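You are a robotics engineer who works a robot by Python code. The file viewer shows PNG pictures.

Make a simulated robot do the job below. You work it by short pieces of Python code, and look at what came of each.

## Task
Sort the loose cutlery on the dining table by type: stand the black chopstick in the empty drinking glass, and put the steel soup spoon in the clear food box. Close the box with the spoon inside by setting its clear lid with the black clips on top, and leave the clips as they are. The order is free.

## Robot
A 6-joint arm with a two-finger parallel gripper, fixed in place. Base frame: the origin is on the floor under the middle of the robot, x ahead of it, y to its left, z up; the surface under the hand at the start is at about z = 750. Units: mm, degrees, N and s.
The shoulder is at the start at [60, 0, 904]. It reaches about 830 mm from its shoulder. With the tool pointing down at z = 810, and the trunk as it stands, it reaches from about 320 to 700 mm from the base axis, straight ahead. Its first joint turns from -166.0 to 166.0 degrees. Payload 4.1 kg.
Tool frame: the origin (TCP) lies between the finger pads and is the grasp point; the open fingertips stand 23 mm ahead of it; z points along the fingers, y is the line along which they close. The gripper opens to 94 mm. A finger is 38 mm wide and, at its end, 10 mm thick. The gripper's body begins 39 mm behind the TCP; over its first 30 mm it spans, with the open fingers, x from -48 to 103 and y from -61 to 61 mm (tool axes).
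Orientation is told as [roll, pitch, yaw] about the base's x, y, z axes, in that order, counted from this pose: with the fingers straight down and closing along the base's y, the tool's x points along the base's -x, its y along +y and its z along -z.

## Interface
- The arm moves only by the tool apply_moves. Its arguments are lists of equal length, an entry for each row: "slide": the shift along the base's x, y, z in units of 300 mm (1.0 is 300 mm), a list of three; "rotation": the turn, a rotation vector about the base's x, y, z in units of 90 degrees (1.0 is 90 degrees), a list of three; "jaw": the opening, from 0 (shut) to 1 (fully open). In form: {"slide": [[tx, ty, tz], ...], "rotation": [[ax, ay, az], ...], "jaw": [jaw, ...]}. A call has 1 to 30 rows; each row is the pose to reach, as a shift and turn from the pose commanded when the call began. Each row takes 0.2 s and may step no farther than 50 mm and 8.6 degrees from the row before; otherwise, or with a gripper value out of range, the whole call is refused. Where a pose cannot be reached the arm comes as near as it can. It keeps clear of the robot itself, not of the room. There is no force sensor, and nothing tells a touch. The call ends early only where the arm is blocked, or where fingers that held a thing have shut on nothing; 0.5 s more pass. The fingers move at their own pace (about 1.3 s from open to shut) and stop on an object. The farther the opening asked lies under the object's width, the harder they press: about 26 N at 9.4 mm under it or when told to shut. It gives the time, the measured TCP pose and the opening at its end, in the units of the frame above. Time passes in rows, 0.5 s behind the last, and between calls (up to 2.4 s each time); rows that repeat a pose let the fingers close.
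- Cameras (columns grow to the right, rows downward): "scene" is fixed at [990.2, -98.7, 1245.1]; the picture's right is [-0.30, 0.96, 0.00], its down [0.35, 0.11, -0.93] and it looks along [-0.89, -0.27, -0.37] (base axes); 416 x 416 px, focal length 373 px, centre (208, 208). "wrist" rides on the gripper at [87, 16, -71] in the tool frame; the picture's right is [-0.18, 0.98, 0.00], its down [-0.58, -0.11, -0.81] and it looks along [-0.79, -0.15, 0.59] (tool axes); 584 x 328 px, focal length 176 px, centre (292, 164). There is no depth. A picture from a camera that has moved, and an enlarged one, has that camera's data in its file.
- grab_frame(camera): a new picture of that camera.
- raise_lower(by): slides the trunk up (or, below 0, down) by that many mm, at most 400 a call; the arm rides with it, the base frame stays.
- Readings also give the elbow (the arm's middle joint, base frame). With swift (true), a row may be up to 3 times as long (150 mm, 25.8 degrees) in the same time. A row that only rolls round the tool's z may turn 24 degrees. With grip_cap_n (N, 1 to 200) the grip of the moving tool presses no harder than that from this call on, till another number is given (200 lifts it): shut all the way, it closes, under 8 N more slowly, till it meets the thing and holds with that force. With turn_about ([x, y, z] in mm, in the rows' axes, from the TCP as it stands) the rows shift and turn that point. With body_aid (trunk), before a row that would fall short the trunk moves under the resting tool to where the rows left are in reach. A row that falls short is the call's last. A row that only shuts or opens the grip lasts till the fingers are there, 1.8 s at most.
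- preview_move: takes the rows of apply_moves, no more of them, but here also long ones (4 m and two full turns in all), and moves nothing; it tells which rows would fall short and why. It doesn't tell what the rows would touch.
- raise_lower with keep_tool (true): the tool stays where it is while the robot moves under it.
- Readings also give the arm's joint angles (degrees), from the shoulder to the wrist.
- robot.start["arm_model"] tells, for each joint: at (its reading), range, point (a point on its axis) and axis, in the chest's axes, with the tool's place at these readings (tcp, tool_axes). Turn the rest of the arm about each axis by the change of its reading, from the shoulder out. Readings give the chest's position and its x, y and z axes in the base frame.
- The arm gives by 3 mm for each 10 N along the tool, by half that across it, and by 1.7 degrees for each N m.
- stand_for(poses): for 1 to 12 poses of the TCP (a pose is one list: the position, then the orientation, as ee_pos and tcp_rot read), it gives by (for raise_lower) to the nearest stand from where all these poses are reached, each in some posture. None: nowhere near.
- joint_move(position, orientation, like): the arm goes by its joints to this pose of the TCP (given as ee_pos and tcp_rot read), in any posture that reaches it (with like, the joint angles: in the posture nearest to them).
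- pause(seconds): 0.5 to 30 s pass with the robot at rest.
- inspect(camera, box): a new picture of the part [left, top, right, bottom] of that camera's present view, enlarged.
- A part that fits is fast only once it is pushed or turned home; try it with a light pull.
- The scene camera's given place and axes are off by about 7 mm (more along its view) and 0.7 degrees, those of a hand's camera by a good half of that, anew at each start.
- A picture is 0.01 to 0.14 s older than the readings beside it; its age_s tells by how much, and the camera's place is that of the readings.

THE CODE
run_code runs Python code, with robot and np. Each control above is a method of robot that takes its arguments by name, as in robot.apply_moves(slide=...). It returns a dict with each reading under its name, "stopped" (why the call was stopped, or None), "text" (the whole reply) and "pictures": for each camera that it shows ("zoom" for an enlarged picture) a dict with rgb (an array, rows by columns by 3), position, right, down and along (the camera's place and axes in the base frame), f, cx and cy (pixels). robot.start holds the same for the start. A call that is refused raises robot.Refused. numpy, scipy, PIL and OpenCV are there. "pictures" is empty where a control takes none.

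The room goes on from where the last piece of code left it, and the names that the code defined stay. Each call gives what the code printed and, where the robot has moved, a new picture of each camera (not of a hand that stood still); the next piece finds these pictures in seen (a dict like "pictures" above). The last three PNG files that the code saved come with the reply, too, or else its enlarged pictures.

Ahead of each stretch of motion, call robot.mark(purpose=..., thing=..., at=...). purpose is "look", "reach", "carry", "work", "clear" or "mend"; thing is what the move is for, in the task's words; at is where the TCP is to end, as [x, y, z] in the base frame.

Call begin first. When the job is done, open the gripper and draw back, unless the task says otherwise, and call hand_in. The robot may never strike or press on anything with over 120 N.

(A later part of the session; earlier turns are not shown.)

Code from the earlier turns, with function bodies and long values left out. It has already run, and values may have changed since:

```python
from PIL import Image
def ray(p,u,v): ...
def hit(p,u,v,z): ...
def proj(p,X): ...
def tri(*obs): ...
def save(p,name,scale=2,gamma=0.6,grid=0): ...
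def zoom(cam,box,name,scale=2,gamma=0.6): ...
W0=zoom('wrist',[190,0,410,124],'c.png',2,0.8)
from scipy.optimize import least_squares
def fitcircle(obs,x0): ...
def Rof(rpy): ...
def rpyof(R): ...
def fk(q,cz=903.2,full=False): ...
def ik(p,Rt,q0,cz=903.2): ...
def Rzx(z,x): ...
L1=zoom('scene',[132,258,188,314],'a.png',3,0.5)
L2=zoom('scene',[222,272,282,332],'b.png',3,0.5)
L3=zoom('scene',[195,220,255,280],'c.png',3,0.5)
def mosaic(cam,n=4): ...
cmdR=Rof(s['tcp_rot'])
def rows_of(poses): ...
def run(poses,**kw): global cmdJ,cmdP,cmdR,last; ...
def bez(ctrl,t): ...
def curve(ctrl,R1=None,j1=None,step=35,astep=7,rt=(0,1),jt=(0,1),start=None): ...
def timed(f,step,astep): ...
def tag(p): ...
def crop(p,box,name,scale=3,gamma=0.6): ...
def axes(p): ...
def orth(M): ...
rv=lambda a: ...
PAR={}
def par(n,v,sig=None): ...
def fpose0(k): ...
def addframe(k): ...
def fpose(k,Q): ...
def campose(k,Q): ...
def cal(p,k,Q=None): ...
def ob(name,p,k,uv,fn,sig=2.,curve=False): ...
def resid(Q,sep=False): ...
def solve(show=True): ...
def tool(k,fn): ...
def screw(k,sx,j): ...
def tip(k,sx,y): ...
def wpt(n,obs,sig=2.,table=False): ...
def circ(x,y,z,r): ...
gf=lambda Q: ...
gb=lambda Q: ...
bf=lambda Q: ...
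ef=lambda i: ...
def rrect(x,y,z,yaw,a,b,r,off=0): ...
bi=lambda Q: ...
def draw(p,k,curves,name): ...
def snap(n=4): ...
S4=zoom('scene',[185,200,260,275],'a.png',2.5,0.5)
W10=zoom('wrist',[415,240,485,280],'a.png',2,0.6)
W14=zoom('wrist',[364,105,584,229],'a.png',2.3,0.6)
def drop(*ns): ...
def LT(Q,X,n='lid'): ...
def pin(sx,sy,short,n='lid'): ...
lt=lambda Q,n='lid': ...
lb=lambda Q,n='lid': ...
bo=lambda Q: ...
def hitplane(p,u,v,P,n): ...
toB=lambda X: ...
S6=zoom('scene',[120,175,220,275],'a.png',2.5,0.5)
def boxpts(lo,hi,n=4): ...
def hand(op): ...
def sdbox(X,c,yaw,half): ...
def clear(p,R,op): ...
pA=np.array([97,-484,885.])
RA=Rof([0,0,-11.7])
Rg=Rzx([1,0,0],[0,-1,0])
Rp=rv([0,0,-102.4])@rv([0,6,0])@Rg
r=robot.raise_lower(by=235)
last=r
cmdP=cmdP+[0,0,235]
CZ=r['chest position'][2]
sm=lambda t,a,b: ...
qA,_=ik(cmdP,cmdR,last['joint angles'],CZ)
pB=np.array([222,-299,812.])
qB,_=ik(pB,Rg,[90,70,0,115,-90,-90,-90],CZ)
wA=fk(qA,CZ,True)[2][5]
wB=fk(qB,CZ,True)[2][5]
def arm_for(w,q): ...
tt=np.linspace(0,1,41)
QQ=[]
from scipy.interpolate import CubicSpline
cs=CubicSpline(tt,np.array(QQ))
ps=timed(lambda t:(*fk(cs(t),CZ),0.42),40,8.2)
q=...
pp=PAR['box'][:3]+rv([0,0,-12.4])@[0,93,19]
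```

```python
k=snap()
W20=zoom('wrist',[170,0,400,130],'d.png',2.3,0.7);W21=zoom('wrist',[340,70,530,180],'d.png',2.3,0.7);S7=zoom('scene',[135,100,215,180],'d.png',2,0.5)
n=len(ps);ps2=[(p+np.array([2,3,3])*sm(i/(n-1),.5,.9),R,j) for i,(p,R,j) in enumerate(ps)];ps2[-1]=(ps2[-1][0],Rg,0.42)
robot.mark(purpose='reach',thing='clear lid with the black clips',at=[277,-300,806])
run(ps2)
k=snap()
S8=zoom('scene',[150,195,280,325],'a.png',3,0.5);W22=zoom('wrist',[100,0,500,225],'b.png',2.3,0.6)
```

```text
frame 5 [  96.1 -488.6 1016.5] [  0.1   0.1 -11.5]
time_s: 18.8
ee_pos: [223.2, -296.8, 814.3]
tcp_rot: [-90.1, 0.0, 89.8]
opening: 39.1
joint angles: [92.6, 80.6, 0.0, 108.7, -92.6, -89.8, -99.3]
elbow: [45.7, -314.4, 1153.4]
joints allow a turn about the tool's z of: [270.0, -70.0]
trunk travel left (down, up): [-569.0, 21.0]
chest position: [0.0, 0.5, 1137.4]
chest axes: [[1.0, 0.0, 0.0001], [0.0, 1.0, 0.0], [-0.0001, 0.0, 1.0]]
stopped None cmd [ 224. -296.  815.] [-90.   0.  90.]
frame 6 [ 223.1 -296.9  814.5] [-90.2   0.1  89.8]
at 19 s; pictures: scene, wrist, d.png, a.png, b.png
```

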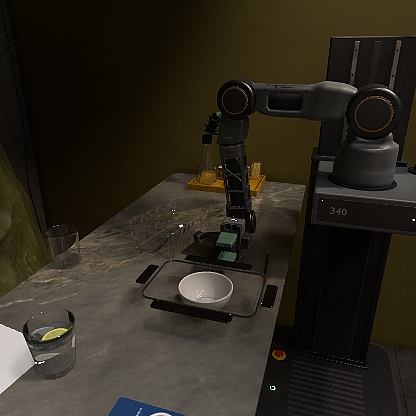

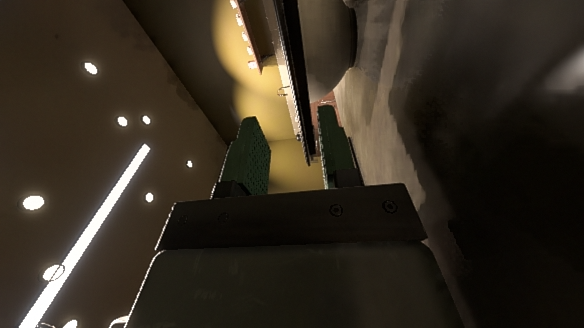

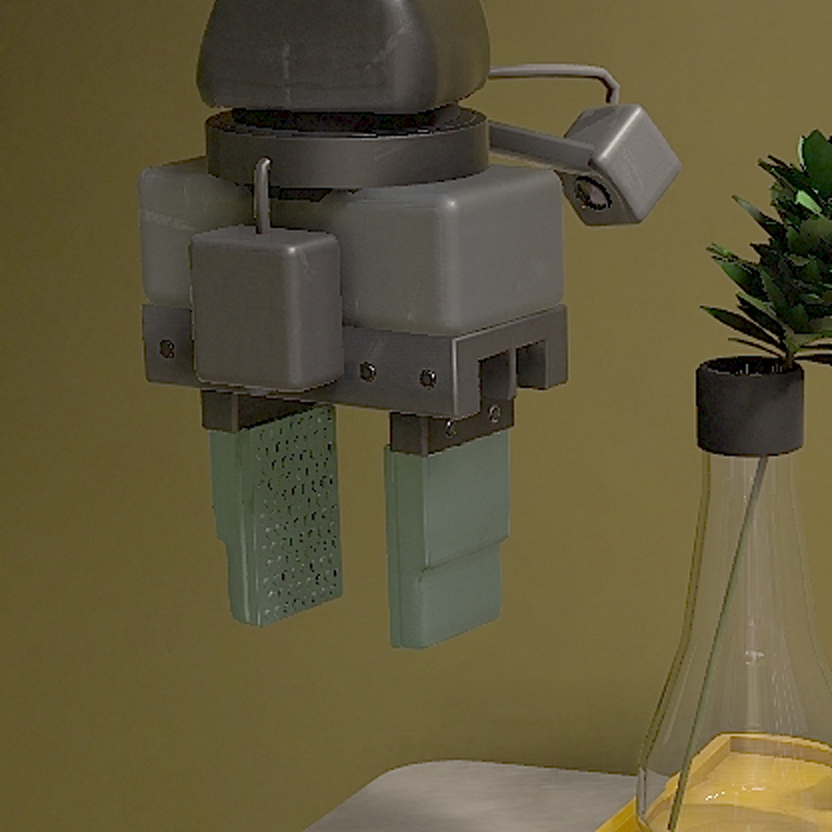

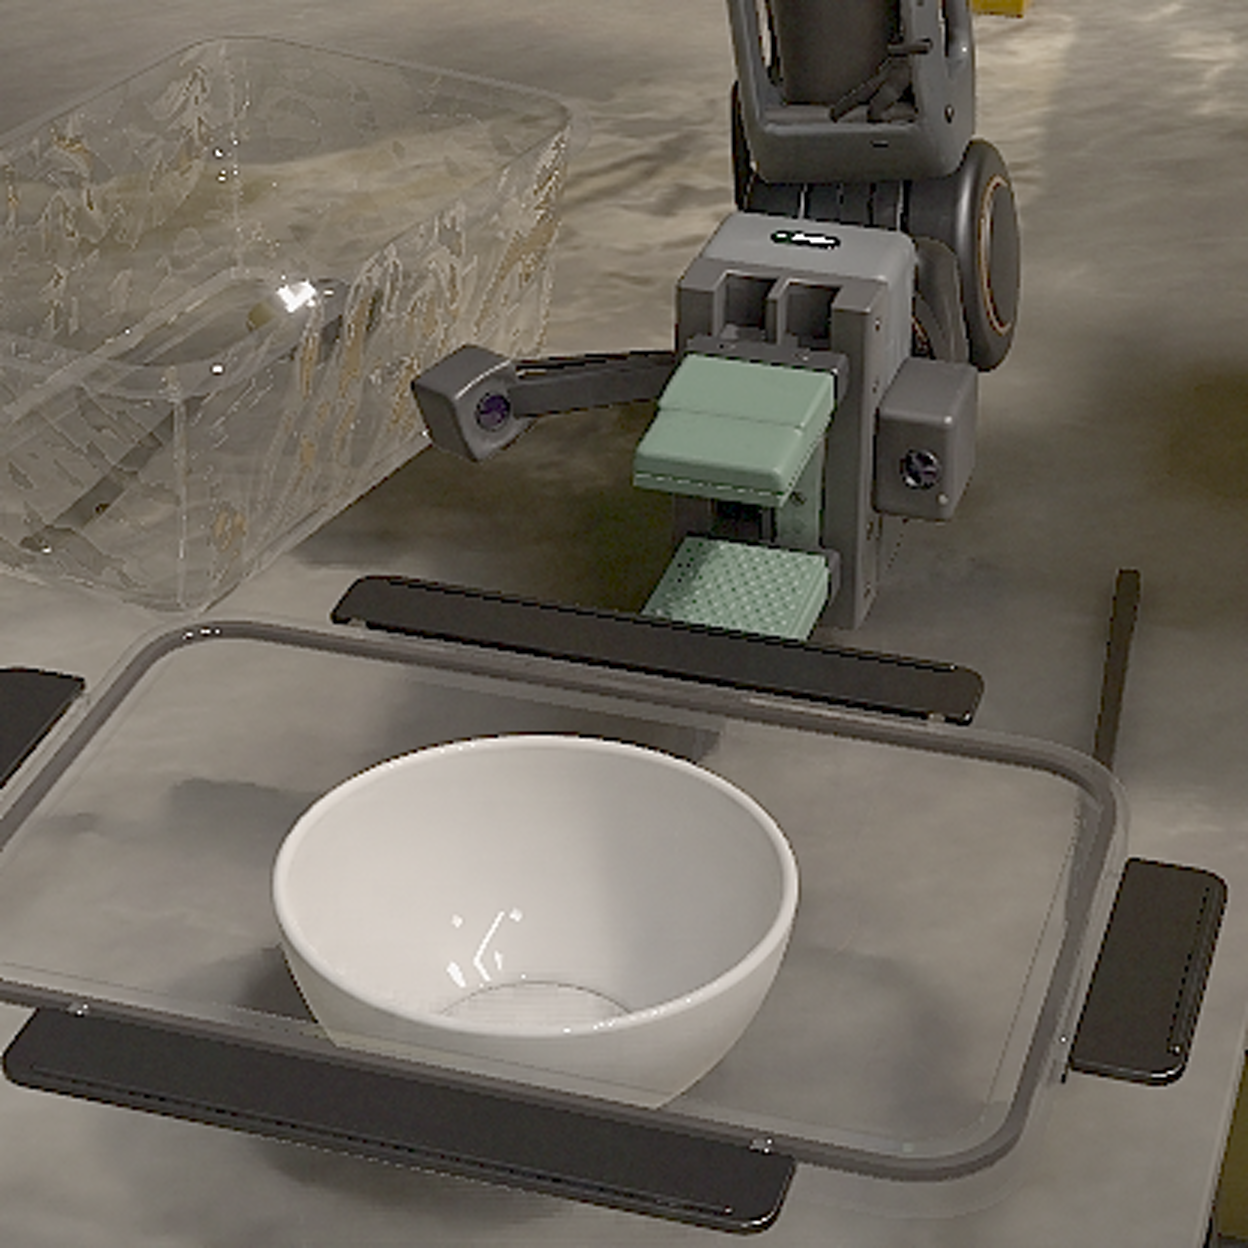

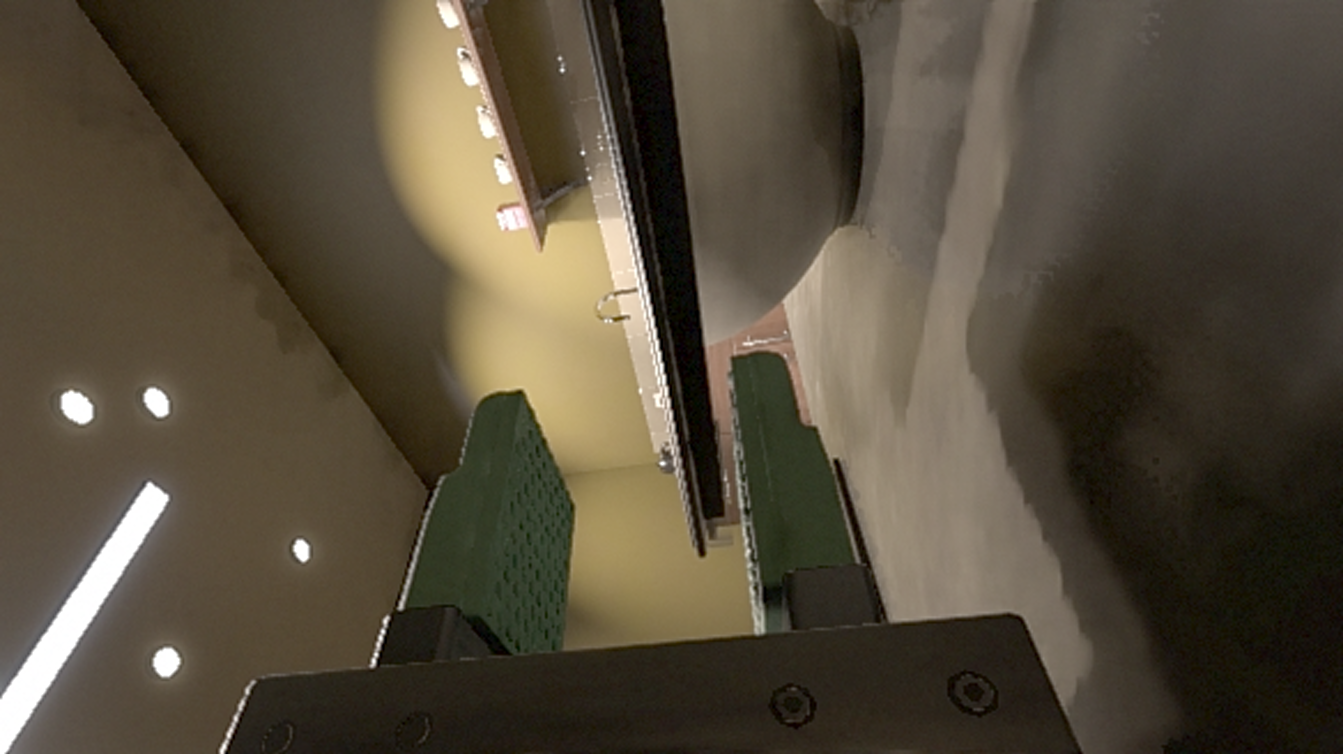

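```python
W23=zoom('wrist',[235,0,335,56],'a.png',2.3,0.5)
W24=zoom('wrist',[270,130,350,175],'b.png',2.3,0.5)
Image.fromarray(W21['rgb']).save('c.png')
for j,uv in [(0,(167,348)),(2,(367,371)),(3,(429,379))]:ob('scr',S7,'s',uv,screw(5,-1,j))
```

```text
at 19 s; pictures: a.png, b.png, c.png
```

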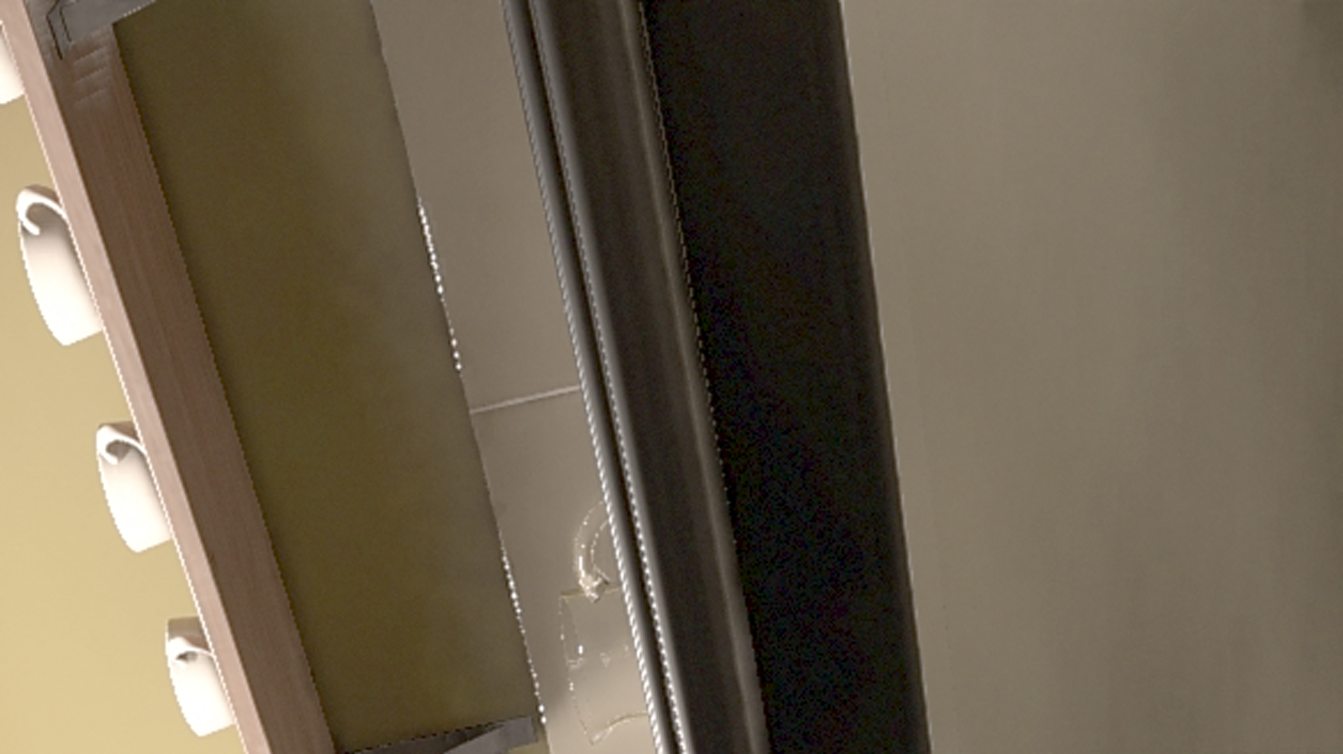

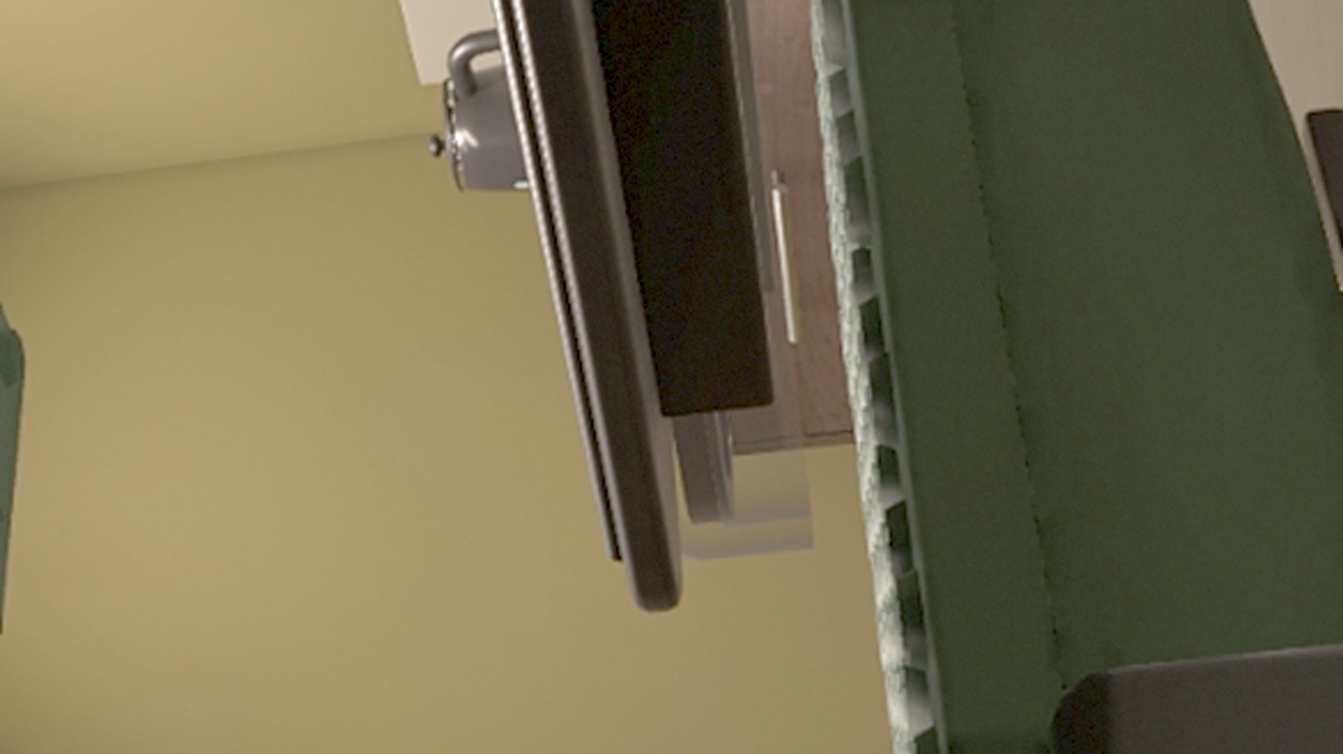

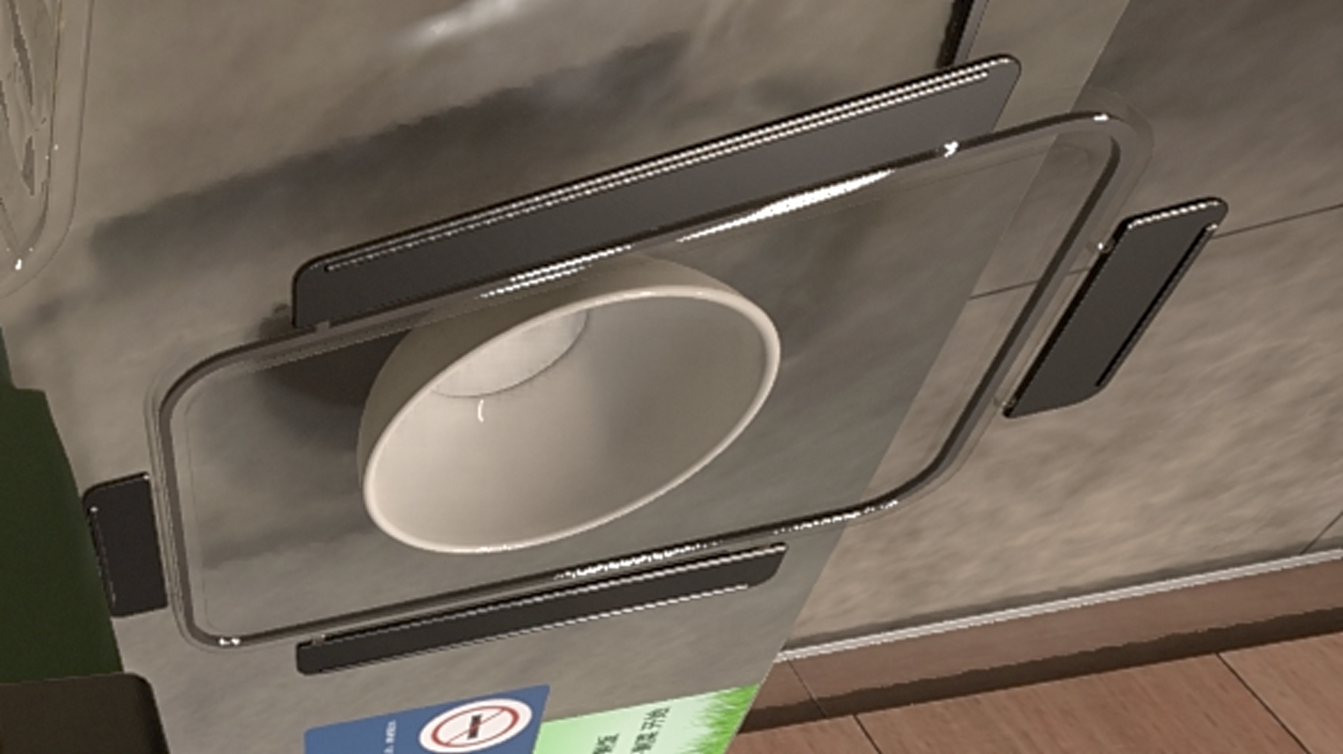

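```python
par('rib',[102.9,71,31,142,2.8])
def rib(sx,sy,short,n='lid'): return lambda Q:LT(Q,[sx*Q['rib'][2*short],sy*Q['rib'][2*short+1],Q['rib'][4]],n)
for a,obs in [((-1,1,0),[(L3,'s',(1130,926)),(W14,3,(1113,169)),(W21,5,(988,75)),(W24,6,(610,560))]),((-1,-1,0),[(W14,3,(289,337)),(W21,5,(324,268)),(S4,'s',(74,767))]),((1,1,0),[(L2,'s',(85,1016)),(W21,5,(747,585)),(W0,0,(793,419))]),((1,-1,0),[(L1,'s',(478,1072)),(W0,0,(441,480))]),((-1,-1,1),[(L1,'s',(397,170)),(W0,0,(115,142)),(W21,5,(93,508))]),((1,-1,1),[(L1,'s',(122,475)),(W0,0,(203,335))]),((-1,1,1),[(L2,'s',(1132,322)),(W21,5,(1211,228)),(W10,2,(708,386))]),((1,1,1),[(L2,'s',(1047,670)),(W21,5,(1101,384)),(W0,0,(1028,160))])]:
    for p,k,uv in obs:ob('rib%s'%(a,),p,k,uv,rib(*a),max(2,p['f']/1500))
for a,uv in [((-1,1,0),(948,149)),((-1,-1,0),(322,326)),((-1,1,1),(1103,247)),((1,-1,0),(317,641))]:ob('pin%s'%(a,),W21,5,uv,pin(*a),3)
ob('bowl',W21,5,[(363,490),(470,553),(620,515),(740,430),(780,350),(680,285),(520,320),(410,402)],bf,4,True)
for sx,uv in [(1,(636,488)),(-1,(775,508))]:ob('tip',S8,'s',uv,tip(6,sx,-19.6),3)
par('lens',[86,17,-71])
for p,k,uv in [(S8,6,(493,410)),(S7,5,(593,191)),(S6,4,(760,238))]:ob('lens',p,'s',uv,tool(k,lambda Q:Q['lens']),2)
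ob('lb',W24,6,[(747,20),(790,360),(812,545)],lb,3,True)
solve(False)
for a in resid(PAR,True):
    if np.abs(a[2]).max()>5:print(*a)
Lc=PAR['lid'][:3];RL=rv(PAR['lid'][3:]);c=cal(W24,6)
for n,uv,x in [('hook',(774,403),-102),('clip bot',(682,590),-104),('clip top',(632,595),-104),('skirt',(790,360),-80),('gasket bot',(722,520),-68),('gasket top',(690,520),-68)]:
    X=hitplane(c,*uv,LT(PAR,[x,0,0]),RL[:,0]);print(n,RL.T@(X-Lc),X)
c=cal(W23,6)
for n,uv,x in [('hook',(885,380),-102),('clip bot',(708,380),-104),('clip top',(603,380),-105),('rib',(579,380),-103),('skirt',(920,380),-80)]:
    X=hitplane(c,*uv,LT(PAR,[x,0,0]),RL[:,0]);print(n,RL.T@(X-Lc),X)
print(fpose(6,PAR)[0],rpyof(fpose(6,PAR)[1]))
draw(W20,5,[bi(PAR),bo(PAR)],'a.png');Image.fromarray(W20['rgb']).save('b.png')
```

```text
sc [ 9.2   0.97  6.27  0.21 -0.39  0.3 ] +- [1.68 1.31 1.29 0.06 0.07 0.08]
wm [0.13 1.55 0.13 0.11 0.15 0.04] +- [0.3  0.18 0.71 0.06 0.08 0.09]
f0 [-0.13 -0.14 -0.37 -0.01  0.04 -0.  ] +- [0.46 0.42 0.48 0.06 0.09 0.07]
f1 [ 0.44 -0.05  0.38  0.   -0.01 -0.1 ] +- [0.47 0.31 0.34 0.07 0.09 0.11]
screw [ 25.81  39.21  21.49 -47.61] +- [0.36 0.15 0.15 0.67]
tip [17.67 23.21] +- [0.29 0.66]
zt [749.73] +- [0.75]
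ch0 [ 108.12 -212.35  756.19] +- [0.64 0.53 0.77]
ch1 [ 107.58 -206.46  756.13] +- [0.61 0.55 0.76]
neck [  57.04 -343.71  763.42] +- [1.04 1.   1.14]
stick [ 626.07 -359.45] +- [1.3  1.13]
streak [ 466.   -648.86] +- [1.99 2.35]
glass [ 298.89 -705.39  841.2    39.95] +- [0.86 0.91 0.8  0.27]
gb [34.] +- [0.79]
bowl [ 369.16 -300.19  804.59   56.99] +- [0.87 0.58 0.82 0.34]
edge [-150.61 -749.44    0.07] +- [0.87 1.26 0.12]
box [  99.47 -489.94  834.32  -12.39  109.93   69.84   19.97] +- [0.53 0.42 0.72 0.2  0.45 0.34 1.11]
fl [ 7.55 -1.46] +- [0.46 0.5 ]
f2 [-0.46 -0.31  0.11  0.02 -0.01  0.09] +- [0.55 0.35 0.37 0.08 0.08 0.09]
f3 [-0.11  0.17  0.06  0.02  0.04  0.03] +- [0.41 0.34 0.33 0.07 0.09 0.07]
lid [ 369.51 -300.39  809.16    0.03   -0.11    0.03] +- [0.57 0.46 0.71 0.08 0.12 0.1 ]
pins [ 80.4   71.75  30.36 121.33] +- [0.36 0.22 0.32 0.31]
lo [ 80.59 120.58  25.87   0.52 -10.35] +- [0.6  0.44 1.37 0.27 0.27]
chtip [ 335.45 -187.54  751.67] +- [0.97 0.62 0.9 ]
spot2 [ 101.9  -701.93] +- [1.05 1.53]
spot3 [ 121.33 -736.9 ] +- [1.09 1.14]
f4 [ 0.11  0.16 -0.52 -0.02 -0.01 -0.01] +- [0.48 0.39 0.47 0.1  0.1  0.1 ]
f5 [ 0.17  0.01 -0.36 -0.02 -0.04 -0.  ] +- [0.45 0.35 0.41 0.07 0.08 0.07]
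f6 [-0.06  0.11  0.75  0.    0.02 -0.04] +- [0.46 0.44 0.68 0.09 0.1  0.11]
rib [102.61  71.49  29.29 142.58   2.52] +- [0.35 0.21 0.25 0.33 0.22]
lens [ 87.73  17.05 -75.06] +- [0.71 0.68 0.88]
tip s [-5.1 -2.4]
tip 0 [-6.5  1.5]
tip 0 [-6.   3.7]
tip 1 [-5.4  1.6]
glass 0 [ 0.1  1.5 -2.9 -0.7 -1.9 -6.2  3.4  0.2 -3.5 -4. ]
bowl s [-1.4 -0.8 -0.6  0.2  5.2]
bi s [ 1.8 -0.7 -2.  -2.4  0.3 -1.   0.1  0.9  3.9 -5.2 -4.4 -2.1  4.4  2.1
 -0.4 -1.  -0.6]
bi 1 [11.2  9.3 -5.5 -3.9 -1.  -0.4  3.2 -4.7 -5.8  2.9]
pin(-1, -1, 1) s [  6.7 -13.5]
pin(1, -1, 1) s [ 1.8 -5.5]
pin(1, -1, 1) 0 [ 0.5 -5.3]
lt s [5.1 2.9 2.1]
lt s [-5.2 -0.6 -1.9 -1.6 -3.8 -0.1  3.2  0.7]
lb s [-0.7  3.  11.1]
bowl 3 [ 0.7 -0.8 -0.5  1.9  0.7 -1.7  2.   7.9]
hook [-102.    58.2   -9.3] [ 267.5 -242.2  799.7]
clip bot [-104.    73.8   -1.9] [ 265.5 -226.6  807.1]
clip top [-104.    73.8    1.4] [ 265.5 -226.7  810.4]
skirt [-80.   80.3 -10.4] [ 289.5 -220.1  798.6]
gasket bot [-68.  114.   -3.4] [ 301.5 -186.5  805.7]
gasket top [-68.  113.5  -0.7] [ 301.5 -186.9  808.4]
hook [-102.   -50.    -9.2] [ 267.5 -350.4  799.7]
clip bot [-104.   -51.8   -2.3] [ 265.5 -352.3  806.6]
clip top [-105.   -52.9    1.7] [ 264.5 -353.3  810.6]
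rib [-103.   -52.5    2.8] [ 266.5 -352.9  811.8]
skirt [-80.  -43.4 -10.6] [ 289.5 -343.8  798.4]
[ 223.  -296.8  815.2] [-90.1   0.1  89.8]
at 19 s; pictures: a.png, b.png
```

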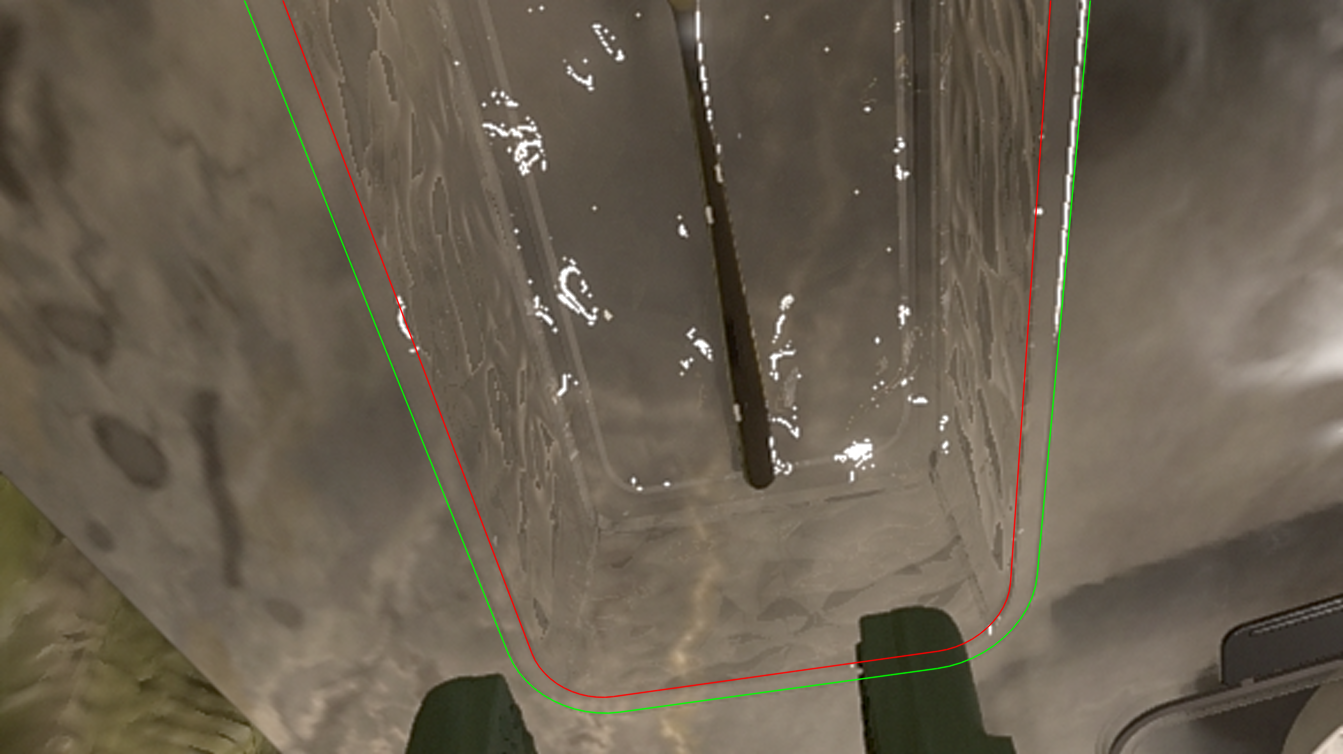

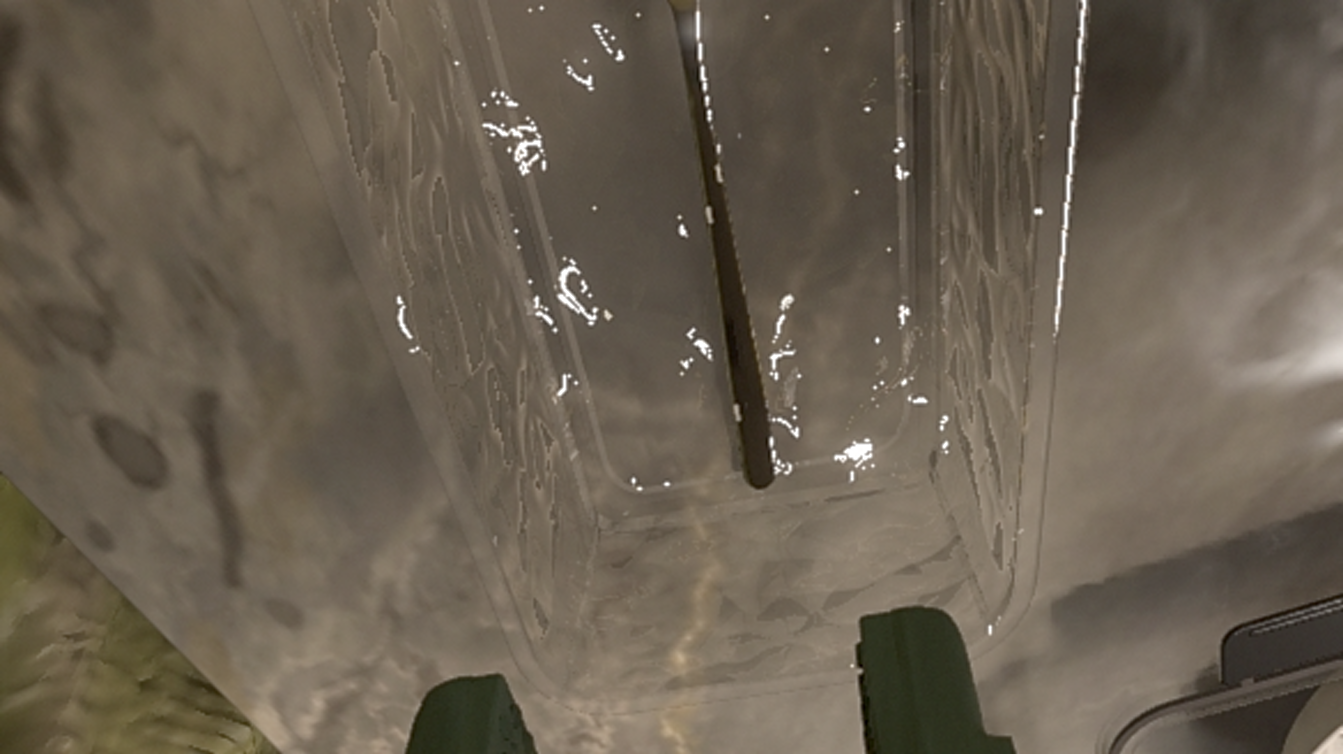

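```python
P6,R6=fpose(6,PAR);off=P6-cmdP
T=np.array([277.5,-300.4,805.3])
robot.mark(purpose='reach',thing='clear lid with the black clips',at=T.tolist())
r=run(curve([T-off-[32,0,0],T-off],step=22))
print(np.array(r['ee_pos'])-T)
if not r['stopped'] and abs(r['ee_pos'][2]-T[2])<1.6:
    r=run([(cmdP,cmdR,0.0)])
k=snap()
S9=zoom('scene',[130,195,285,350],'a.png',3,0.5);W25=zoom('wrist',[150,0,450,200],'b.png',2.3,0.5)
draw(S9,'s',[lt(PAR),lb(PAR)],'a.png')
```

```text
time_s: 20.3
ee_pos: [278.8, -299.3, 806.9]
tcp_rot: [-90.1, 0.0, 90.0]
opening: 39.1
joint angles: [82.0, 82.2, 0.0, 106.1, -82.0, -91.2, -98.2]
elbow: [104.8, -309.8, 1144.3]
joints allow a turn about the tool's z of: [270.0, -70.0]
trunk travel left (down, up): [-569.0, 21.0]
chest position: [0.0, 0.4, 1137.4]
chest axes: [[1.0, 0.0, 0.0001], [0.0, 1.0, 0.0001], [-0.0001, -0.0001, 1.0]]
stopped None cmd [ 278.5 -299.6  805.1] [-90.   0.  90.]
[1.3 1.1 1.6]
frame 7 [ 279.2 -299.4  806.4] [-90.1   0.   89.9]
at 20 s; pictures: scene, wrist, b.png, a.png
```

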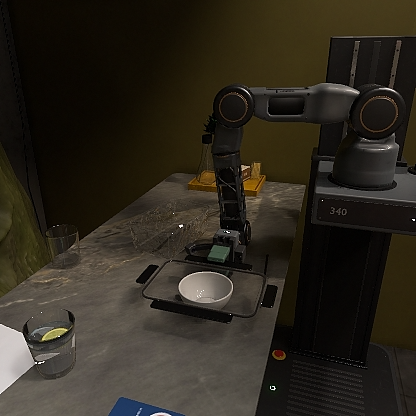

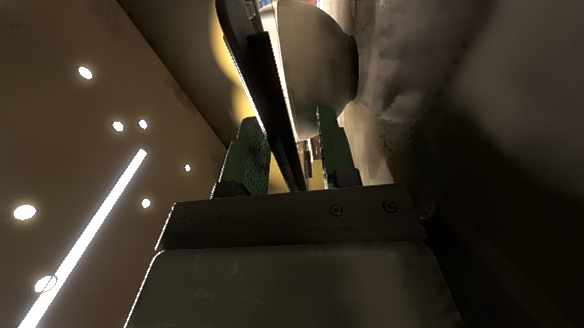

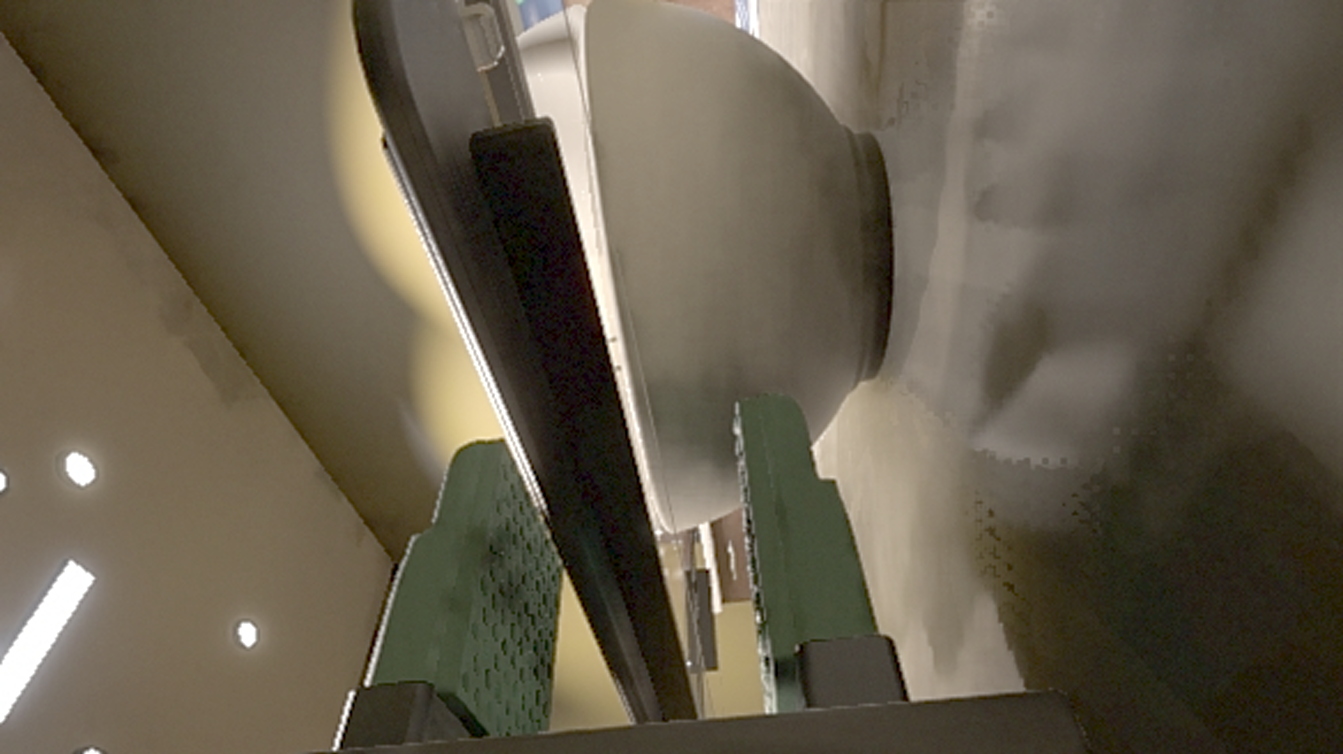

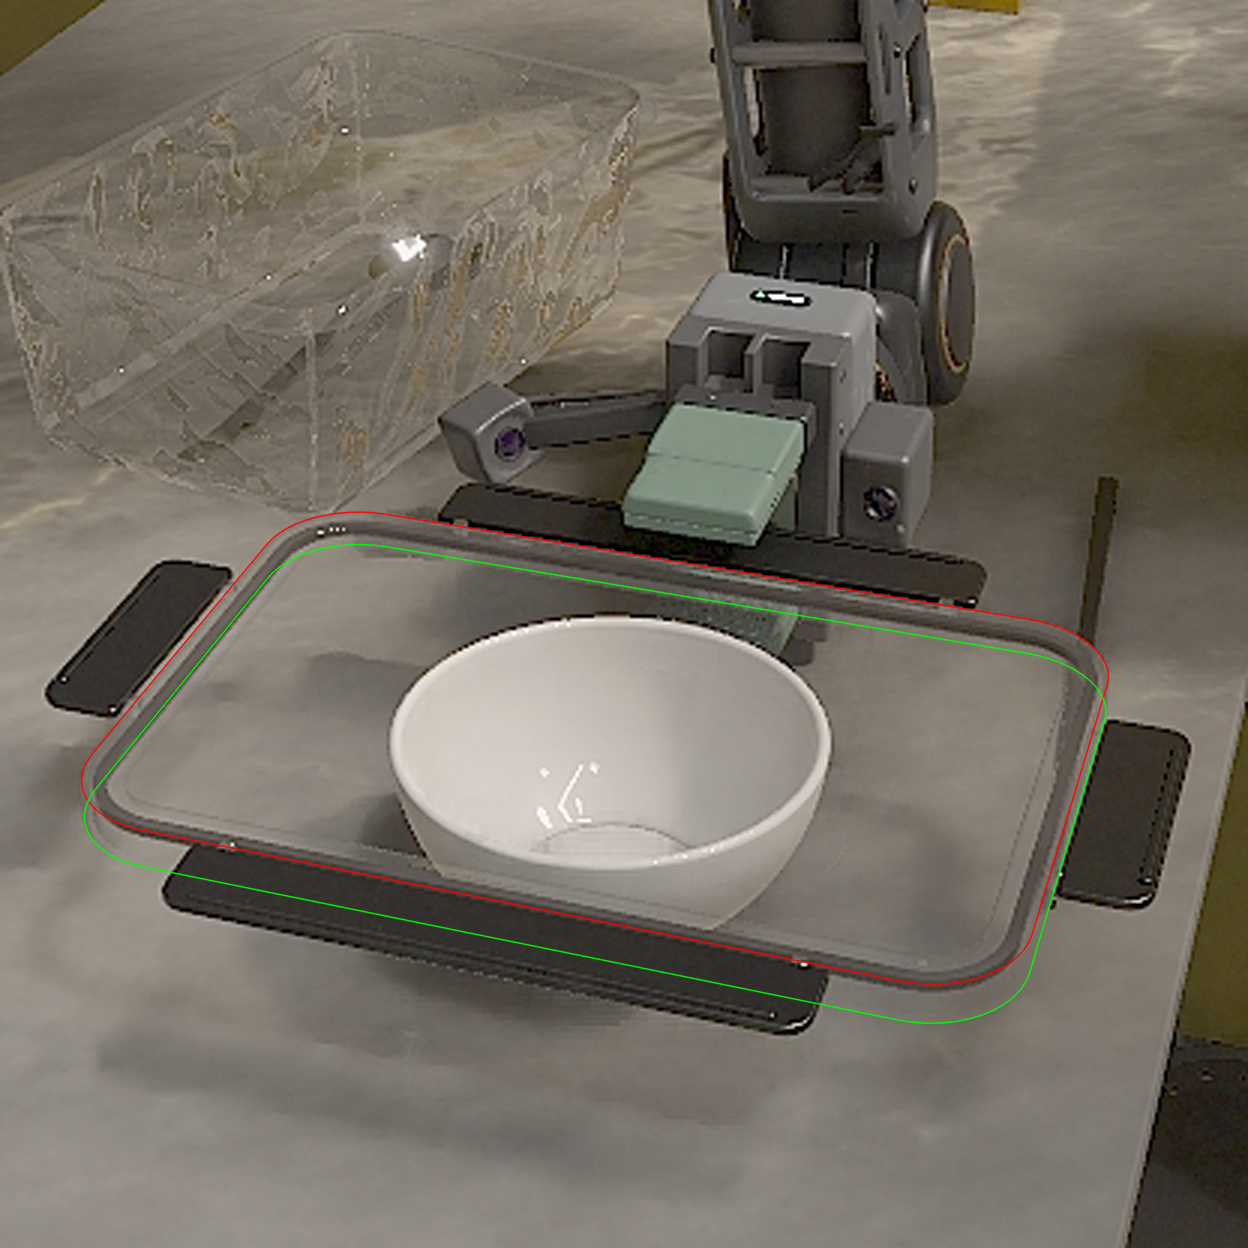

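```python
W26=zoom('wrist',[205,0,305,56],'a.png',2.3,0.5)
r=run([(cmdP,cmdR,0.0)])
k=snap()
W27=zoom('wrist',[205,0,305,56],'b.png',2.3,0.5)
S10=zoom('scene',[130,195,285,350],'c.png',3,0.5)
draw(S10,'s',[lt(PAR),lb(PAR)],'c.png')
```

```text
time_s: 21.4
ee_pos: [278.9, -299.3, 806.7]
tcp_rot: [-90.1, 0.0, 90.0]
opening: 11.2
joint angles: [82.0, 82.2, 0.0, 106.0, -82.0, -91.2, -98.2]
elbow: [107.3, -312.9, 1146.4]
joints allow a turn about the tool's z of: [270.0, -70.0]
trunk travel left (down, up): [-569.0, 21.0]
chest position: [0.1, 0.4, 1137.4]
chest axes: [[1.0, 0.0, 0.0], [0.0, 1.0, 0.0001], [0.0, -0.0001, 1.0]]
stopped None cmd [ 278.5 -299.6  805.1] [-90.   0.  90.]
frame 8 [ 279.2 -299.4  806.2] [-90.1   0.   89.9]
at 21 s; pictures: scene, wrist, a.png, b.png, c.png
```

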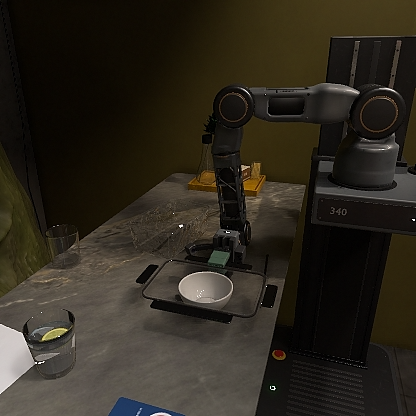

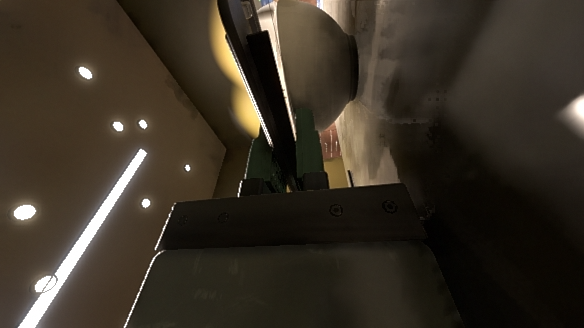

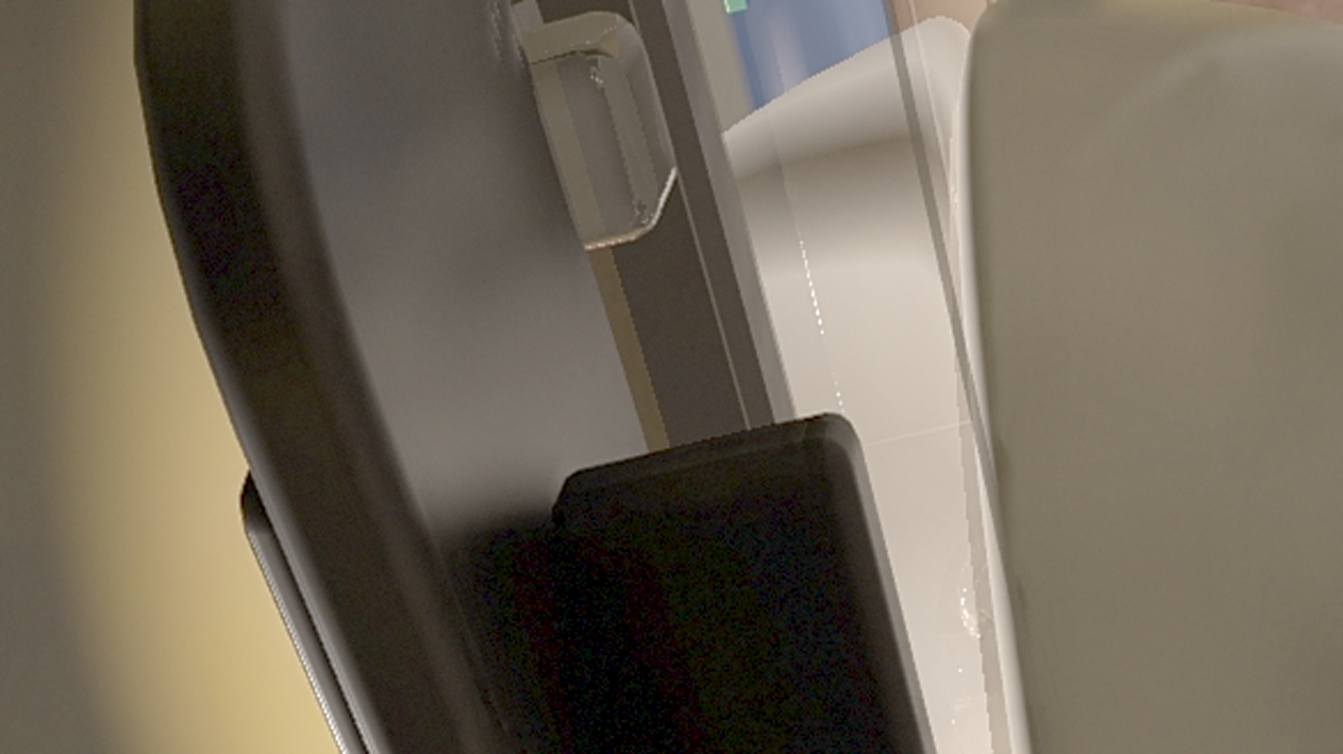

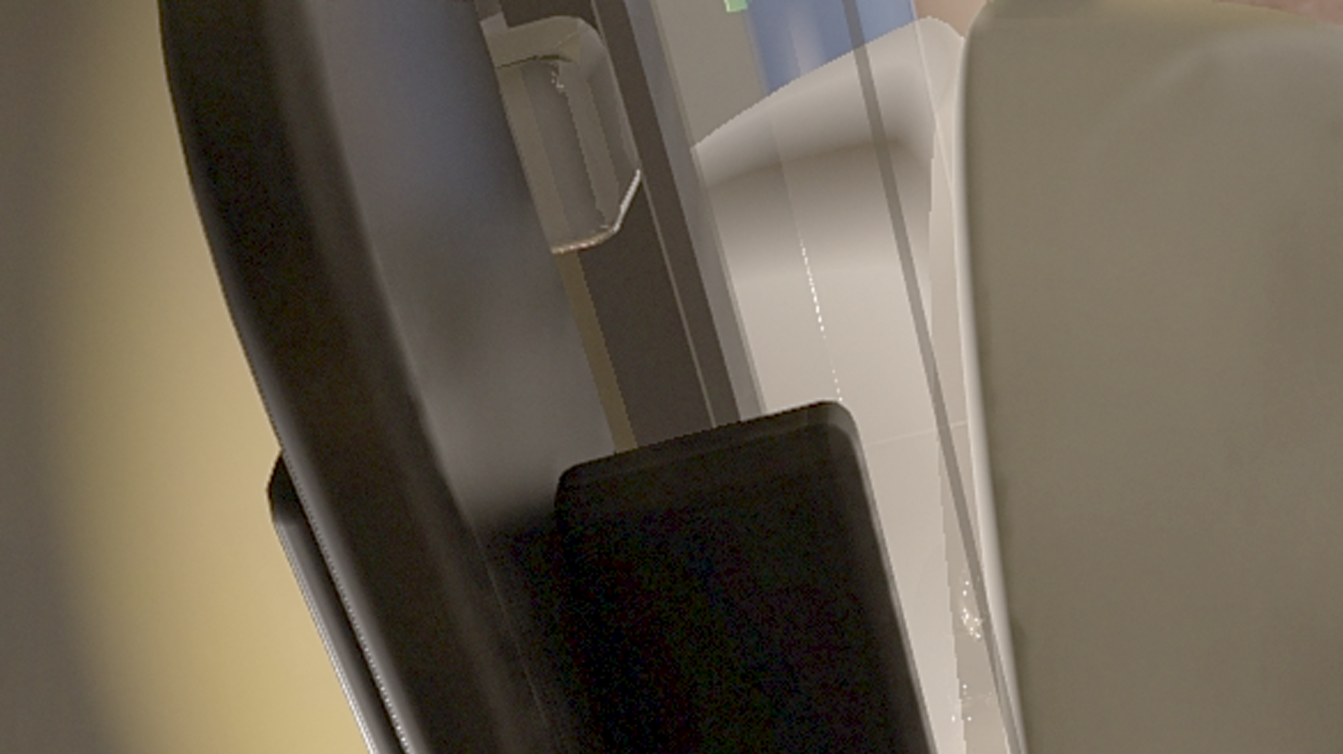

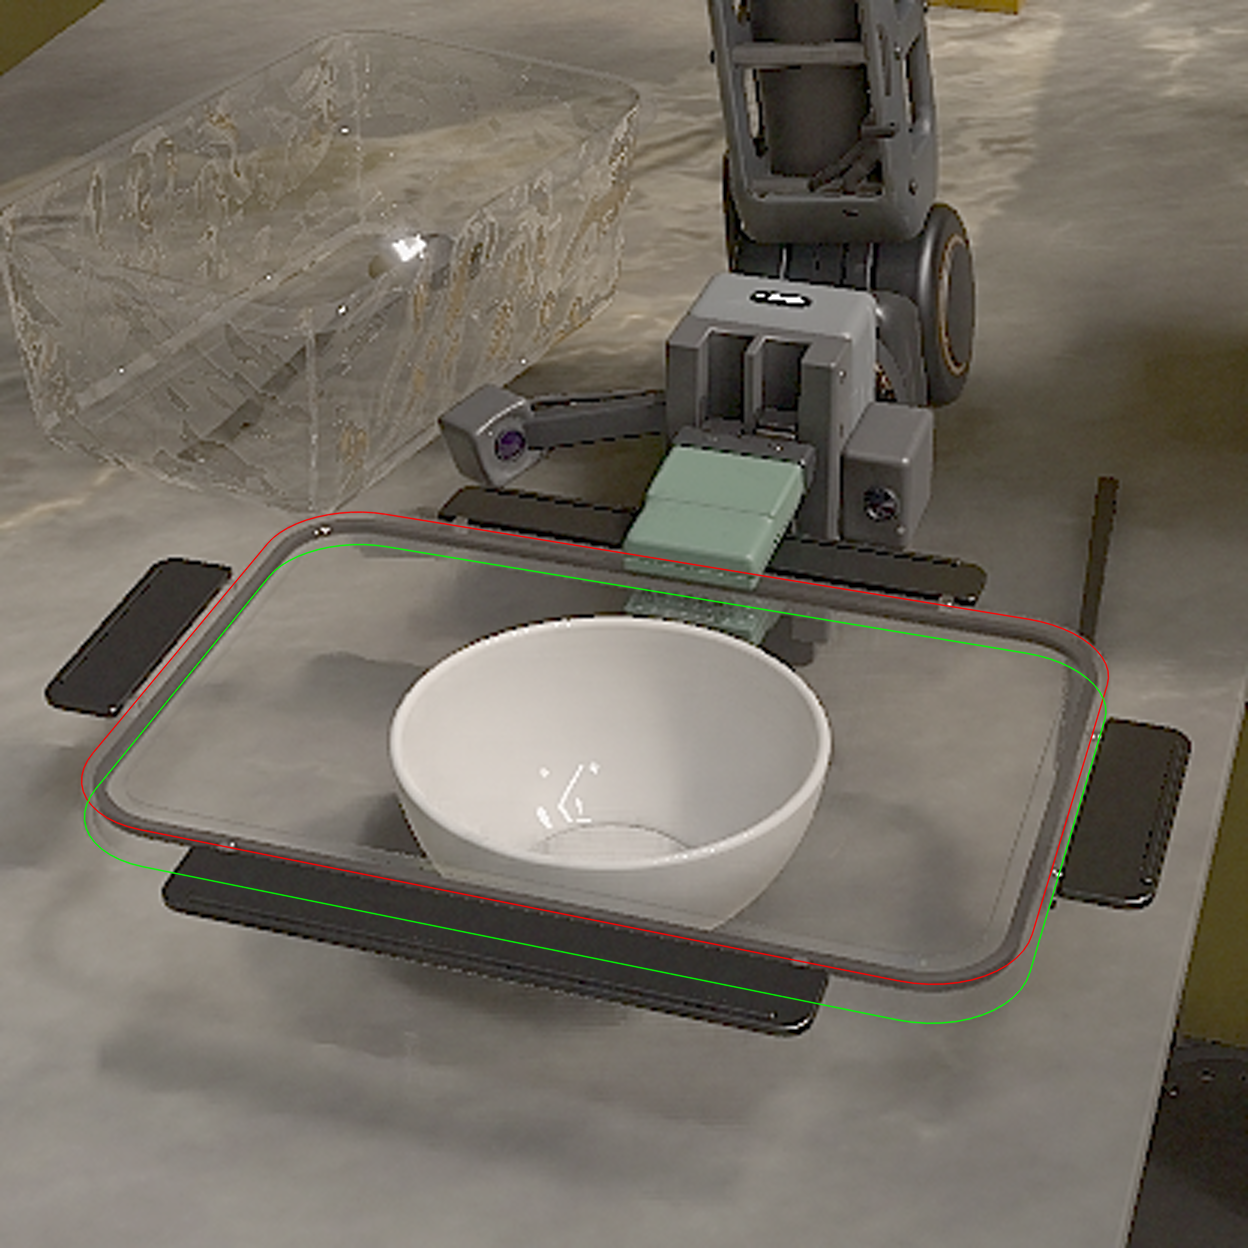

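```python
robot.mark(purpose='carry',thing='clear lid with the black clips',at=[119,-401,851])
r=run(curve([cmdP+[0,0,36]],step=18))
k=snap()
W28=zoom('wrist',[205,0,305,56],'b.png',2.3,0.5)
S11=zoom('scene',[130,195,285,350],'c.png',3,0.5)
```

```text
time_s: 22.5
ee_pos: [278.4, -300.3, 841.9]
tcp_rot: [-89.8, 0.0, 89.9]
opening: 11.1
joint angles: [82.0, 75.5, 0.0, 112.3, -81.9, -90.9, -97.7]
elbow: [102.8, -308.3, 1180.2]
joints allow a turn about the tool's z of: [270.0, -70.0]
trunk travel left (down, up): [-569.0, 21.0]
chest position: [0.1, 0.4, 1137.4]
chest axes: [[1.0, 0.0, 0.0], [0.0, 1.0, 0.0001], [0.0, -0.0001, 1.0]]
stopped None cmd [ 278.5 -299.6  841.1] [-90.   0.  90.]
frame 9 [ 279.1 -299.9  841.2] [-89.8   0.   89.9]
at 23 s; pictures: scene, wrist, b.png, c.png
```

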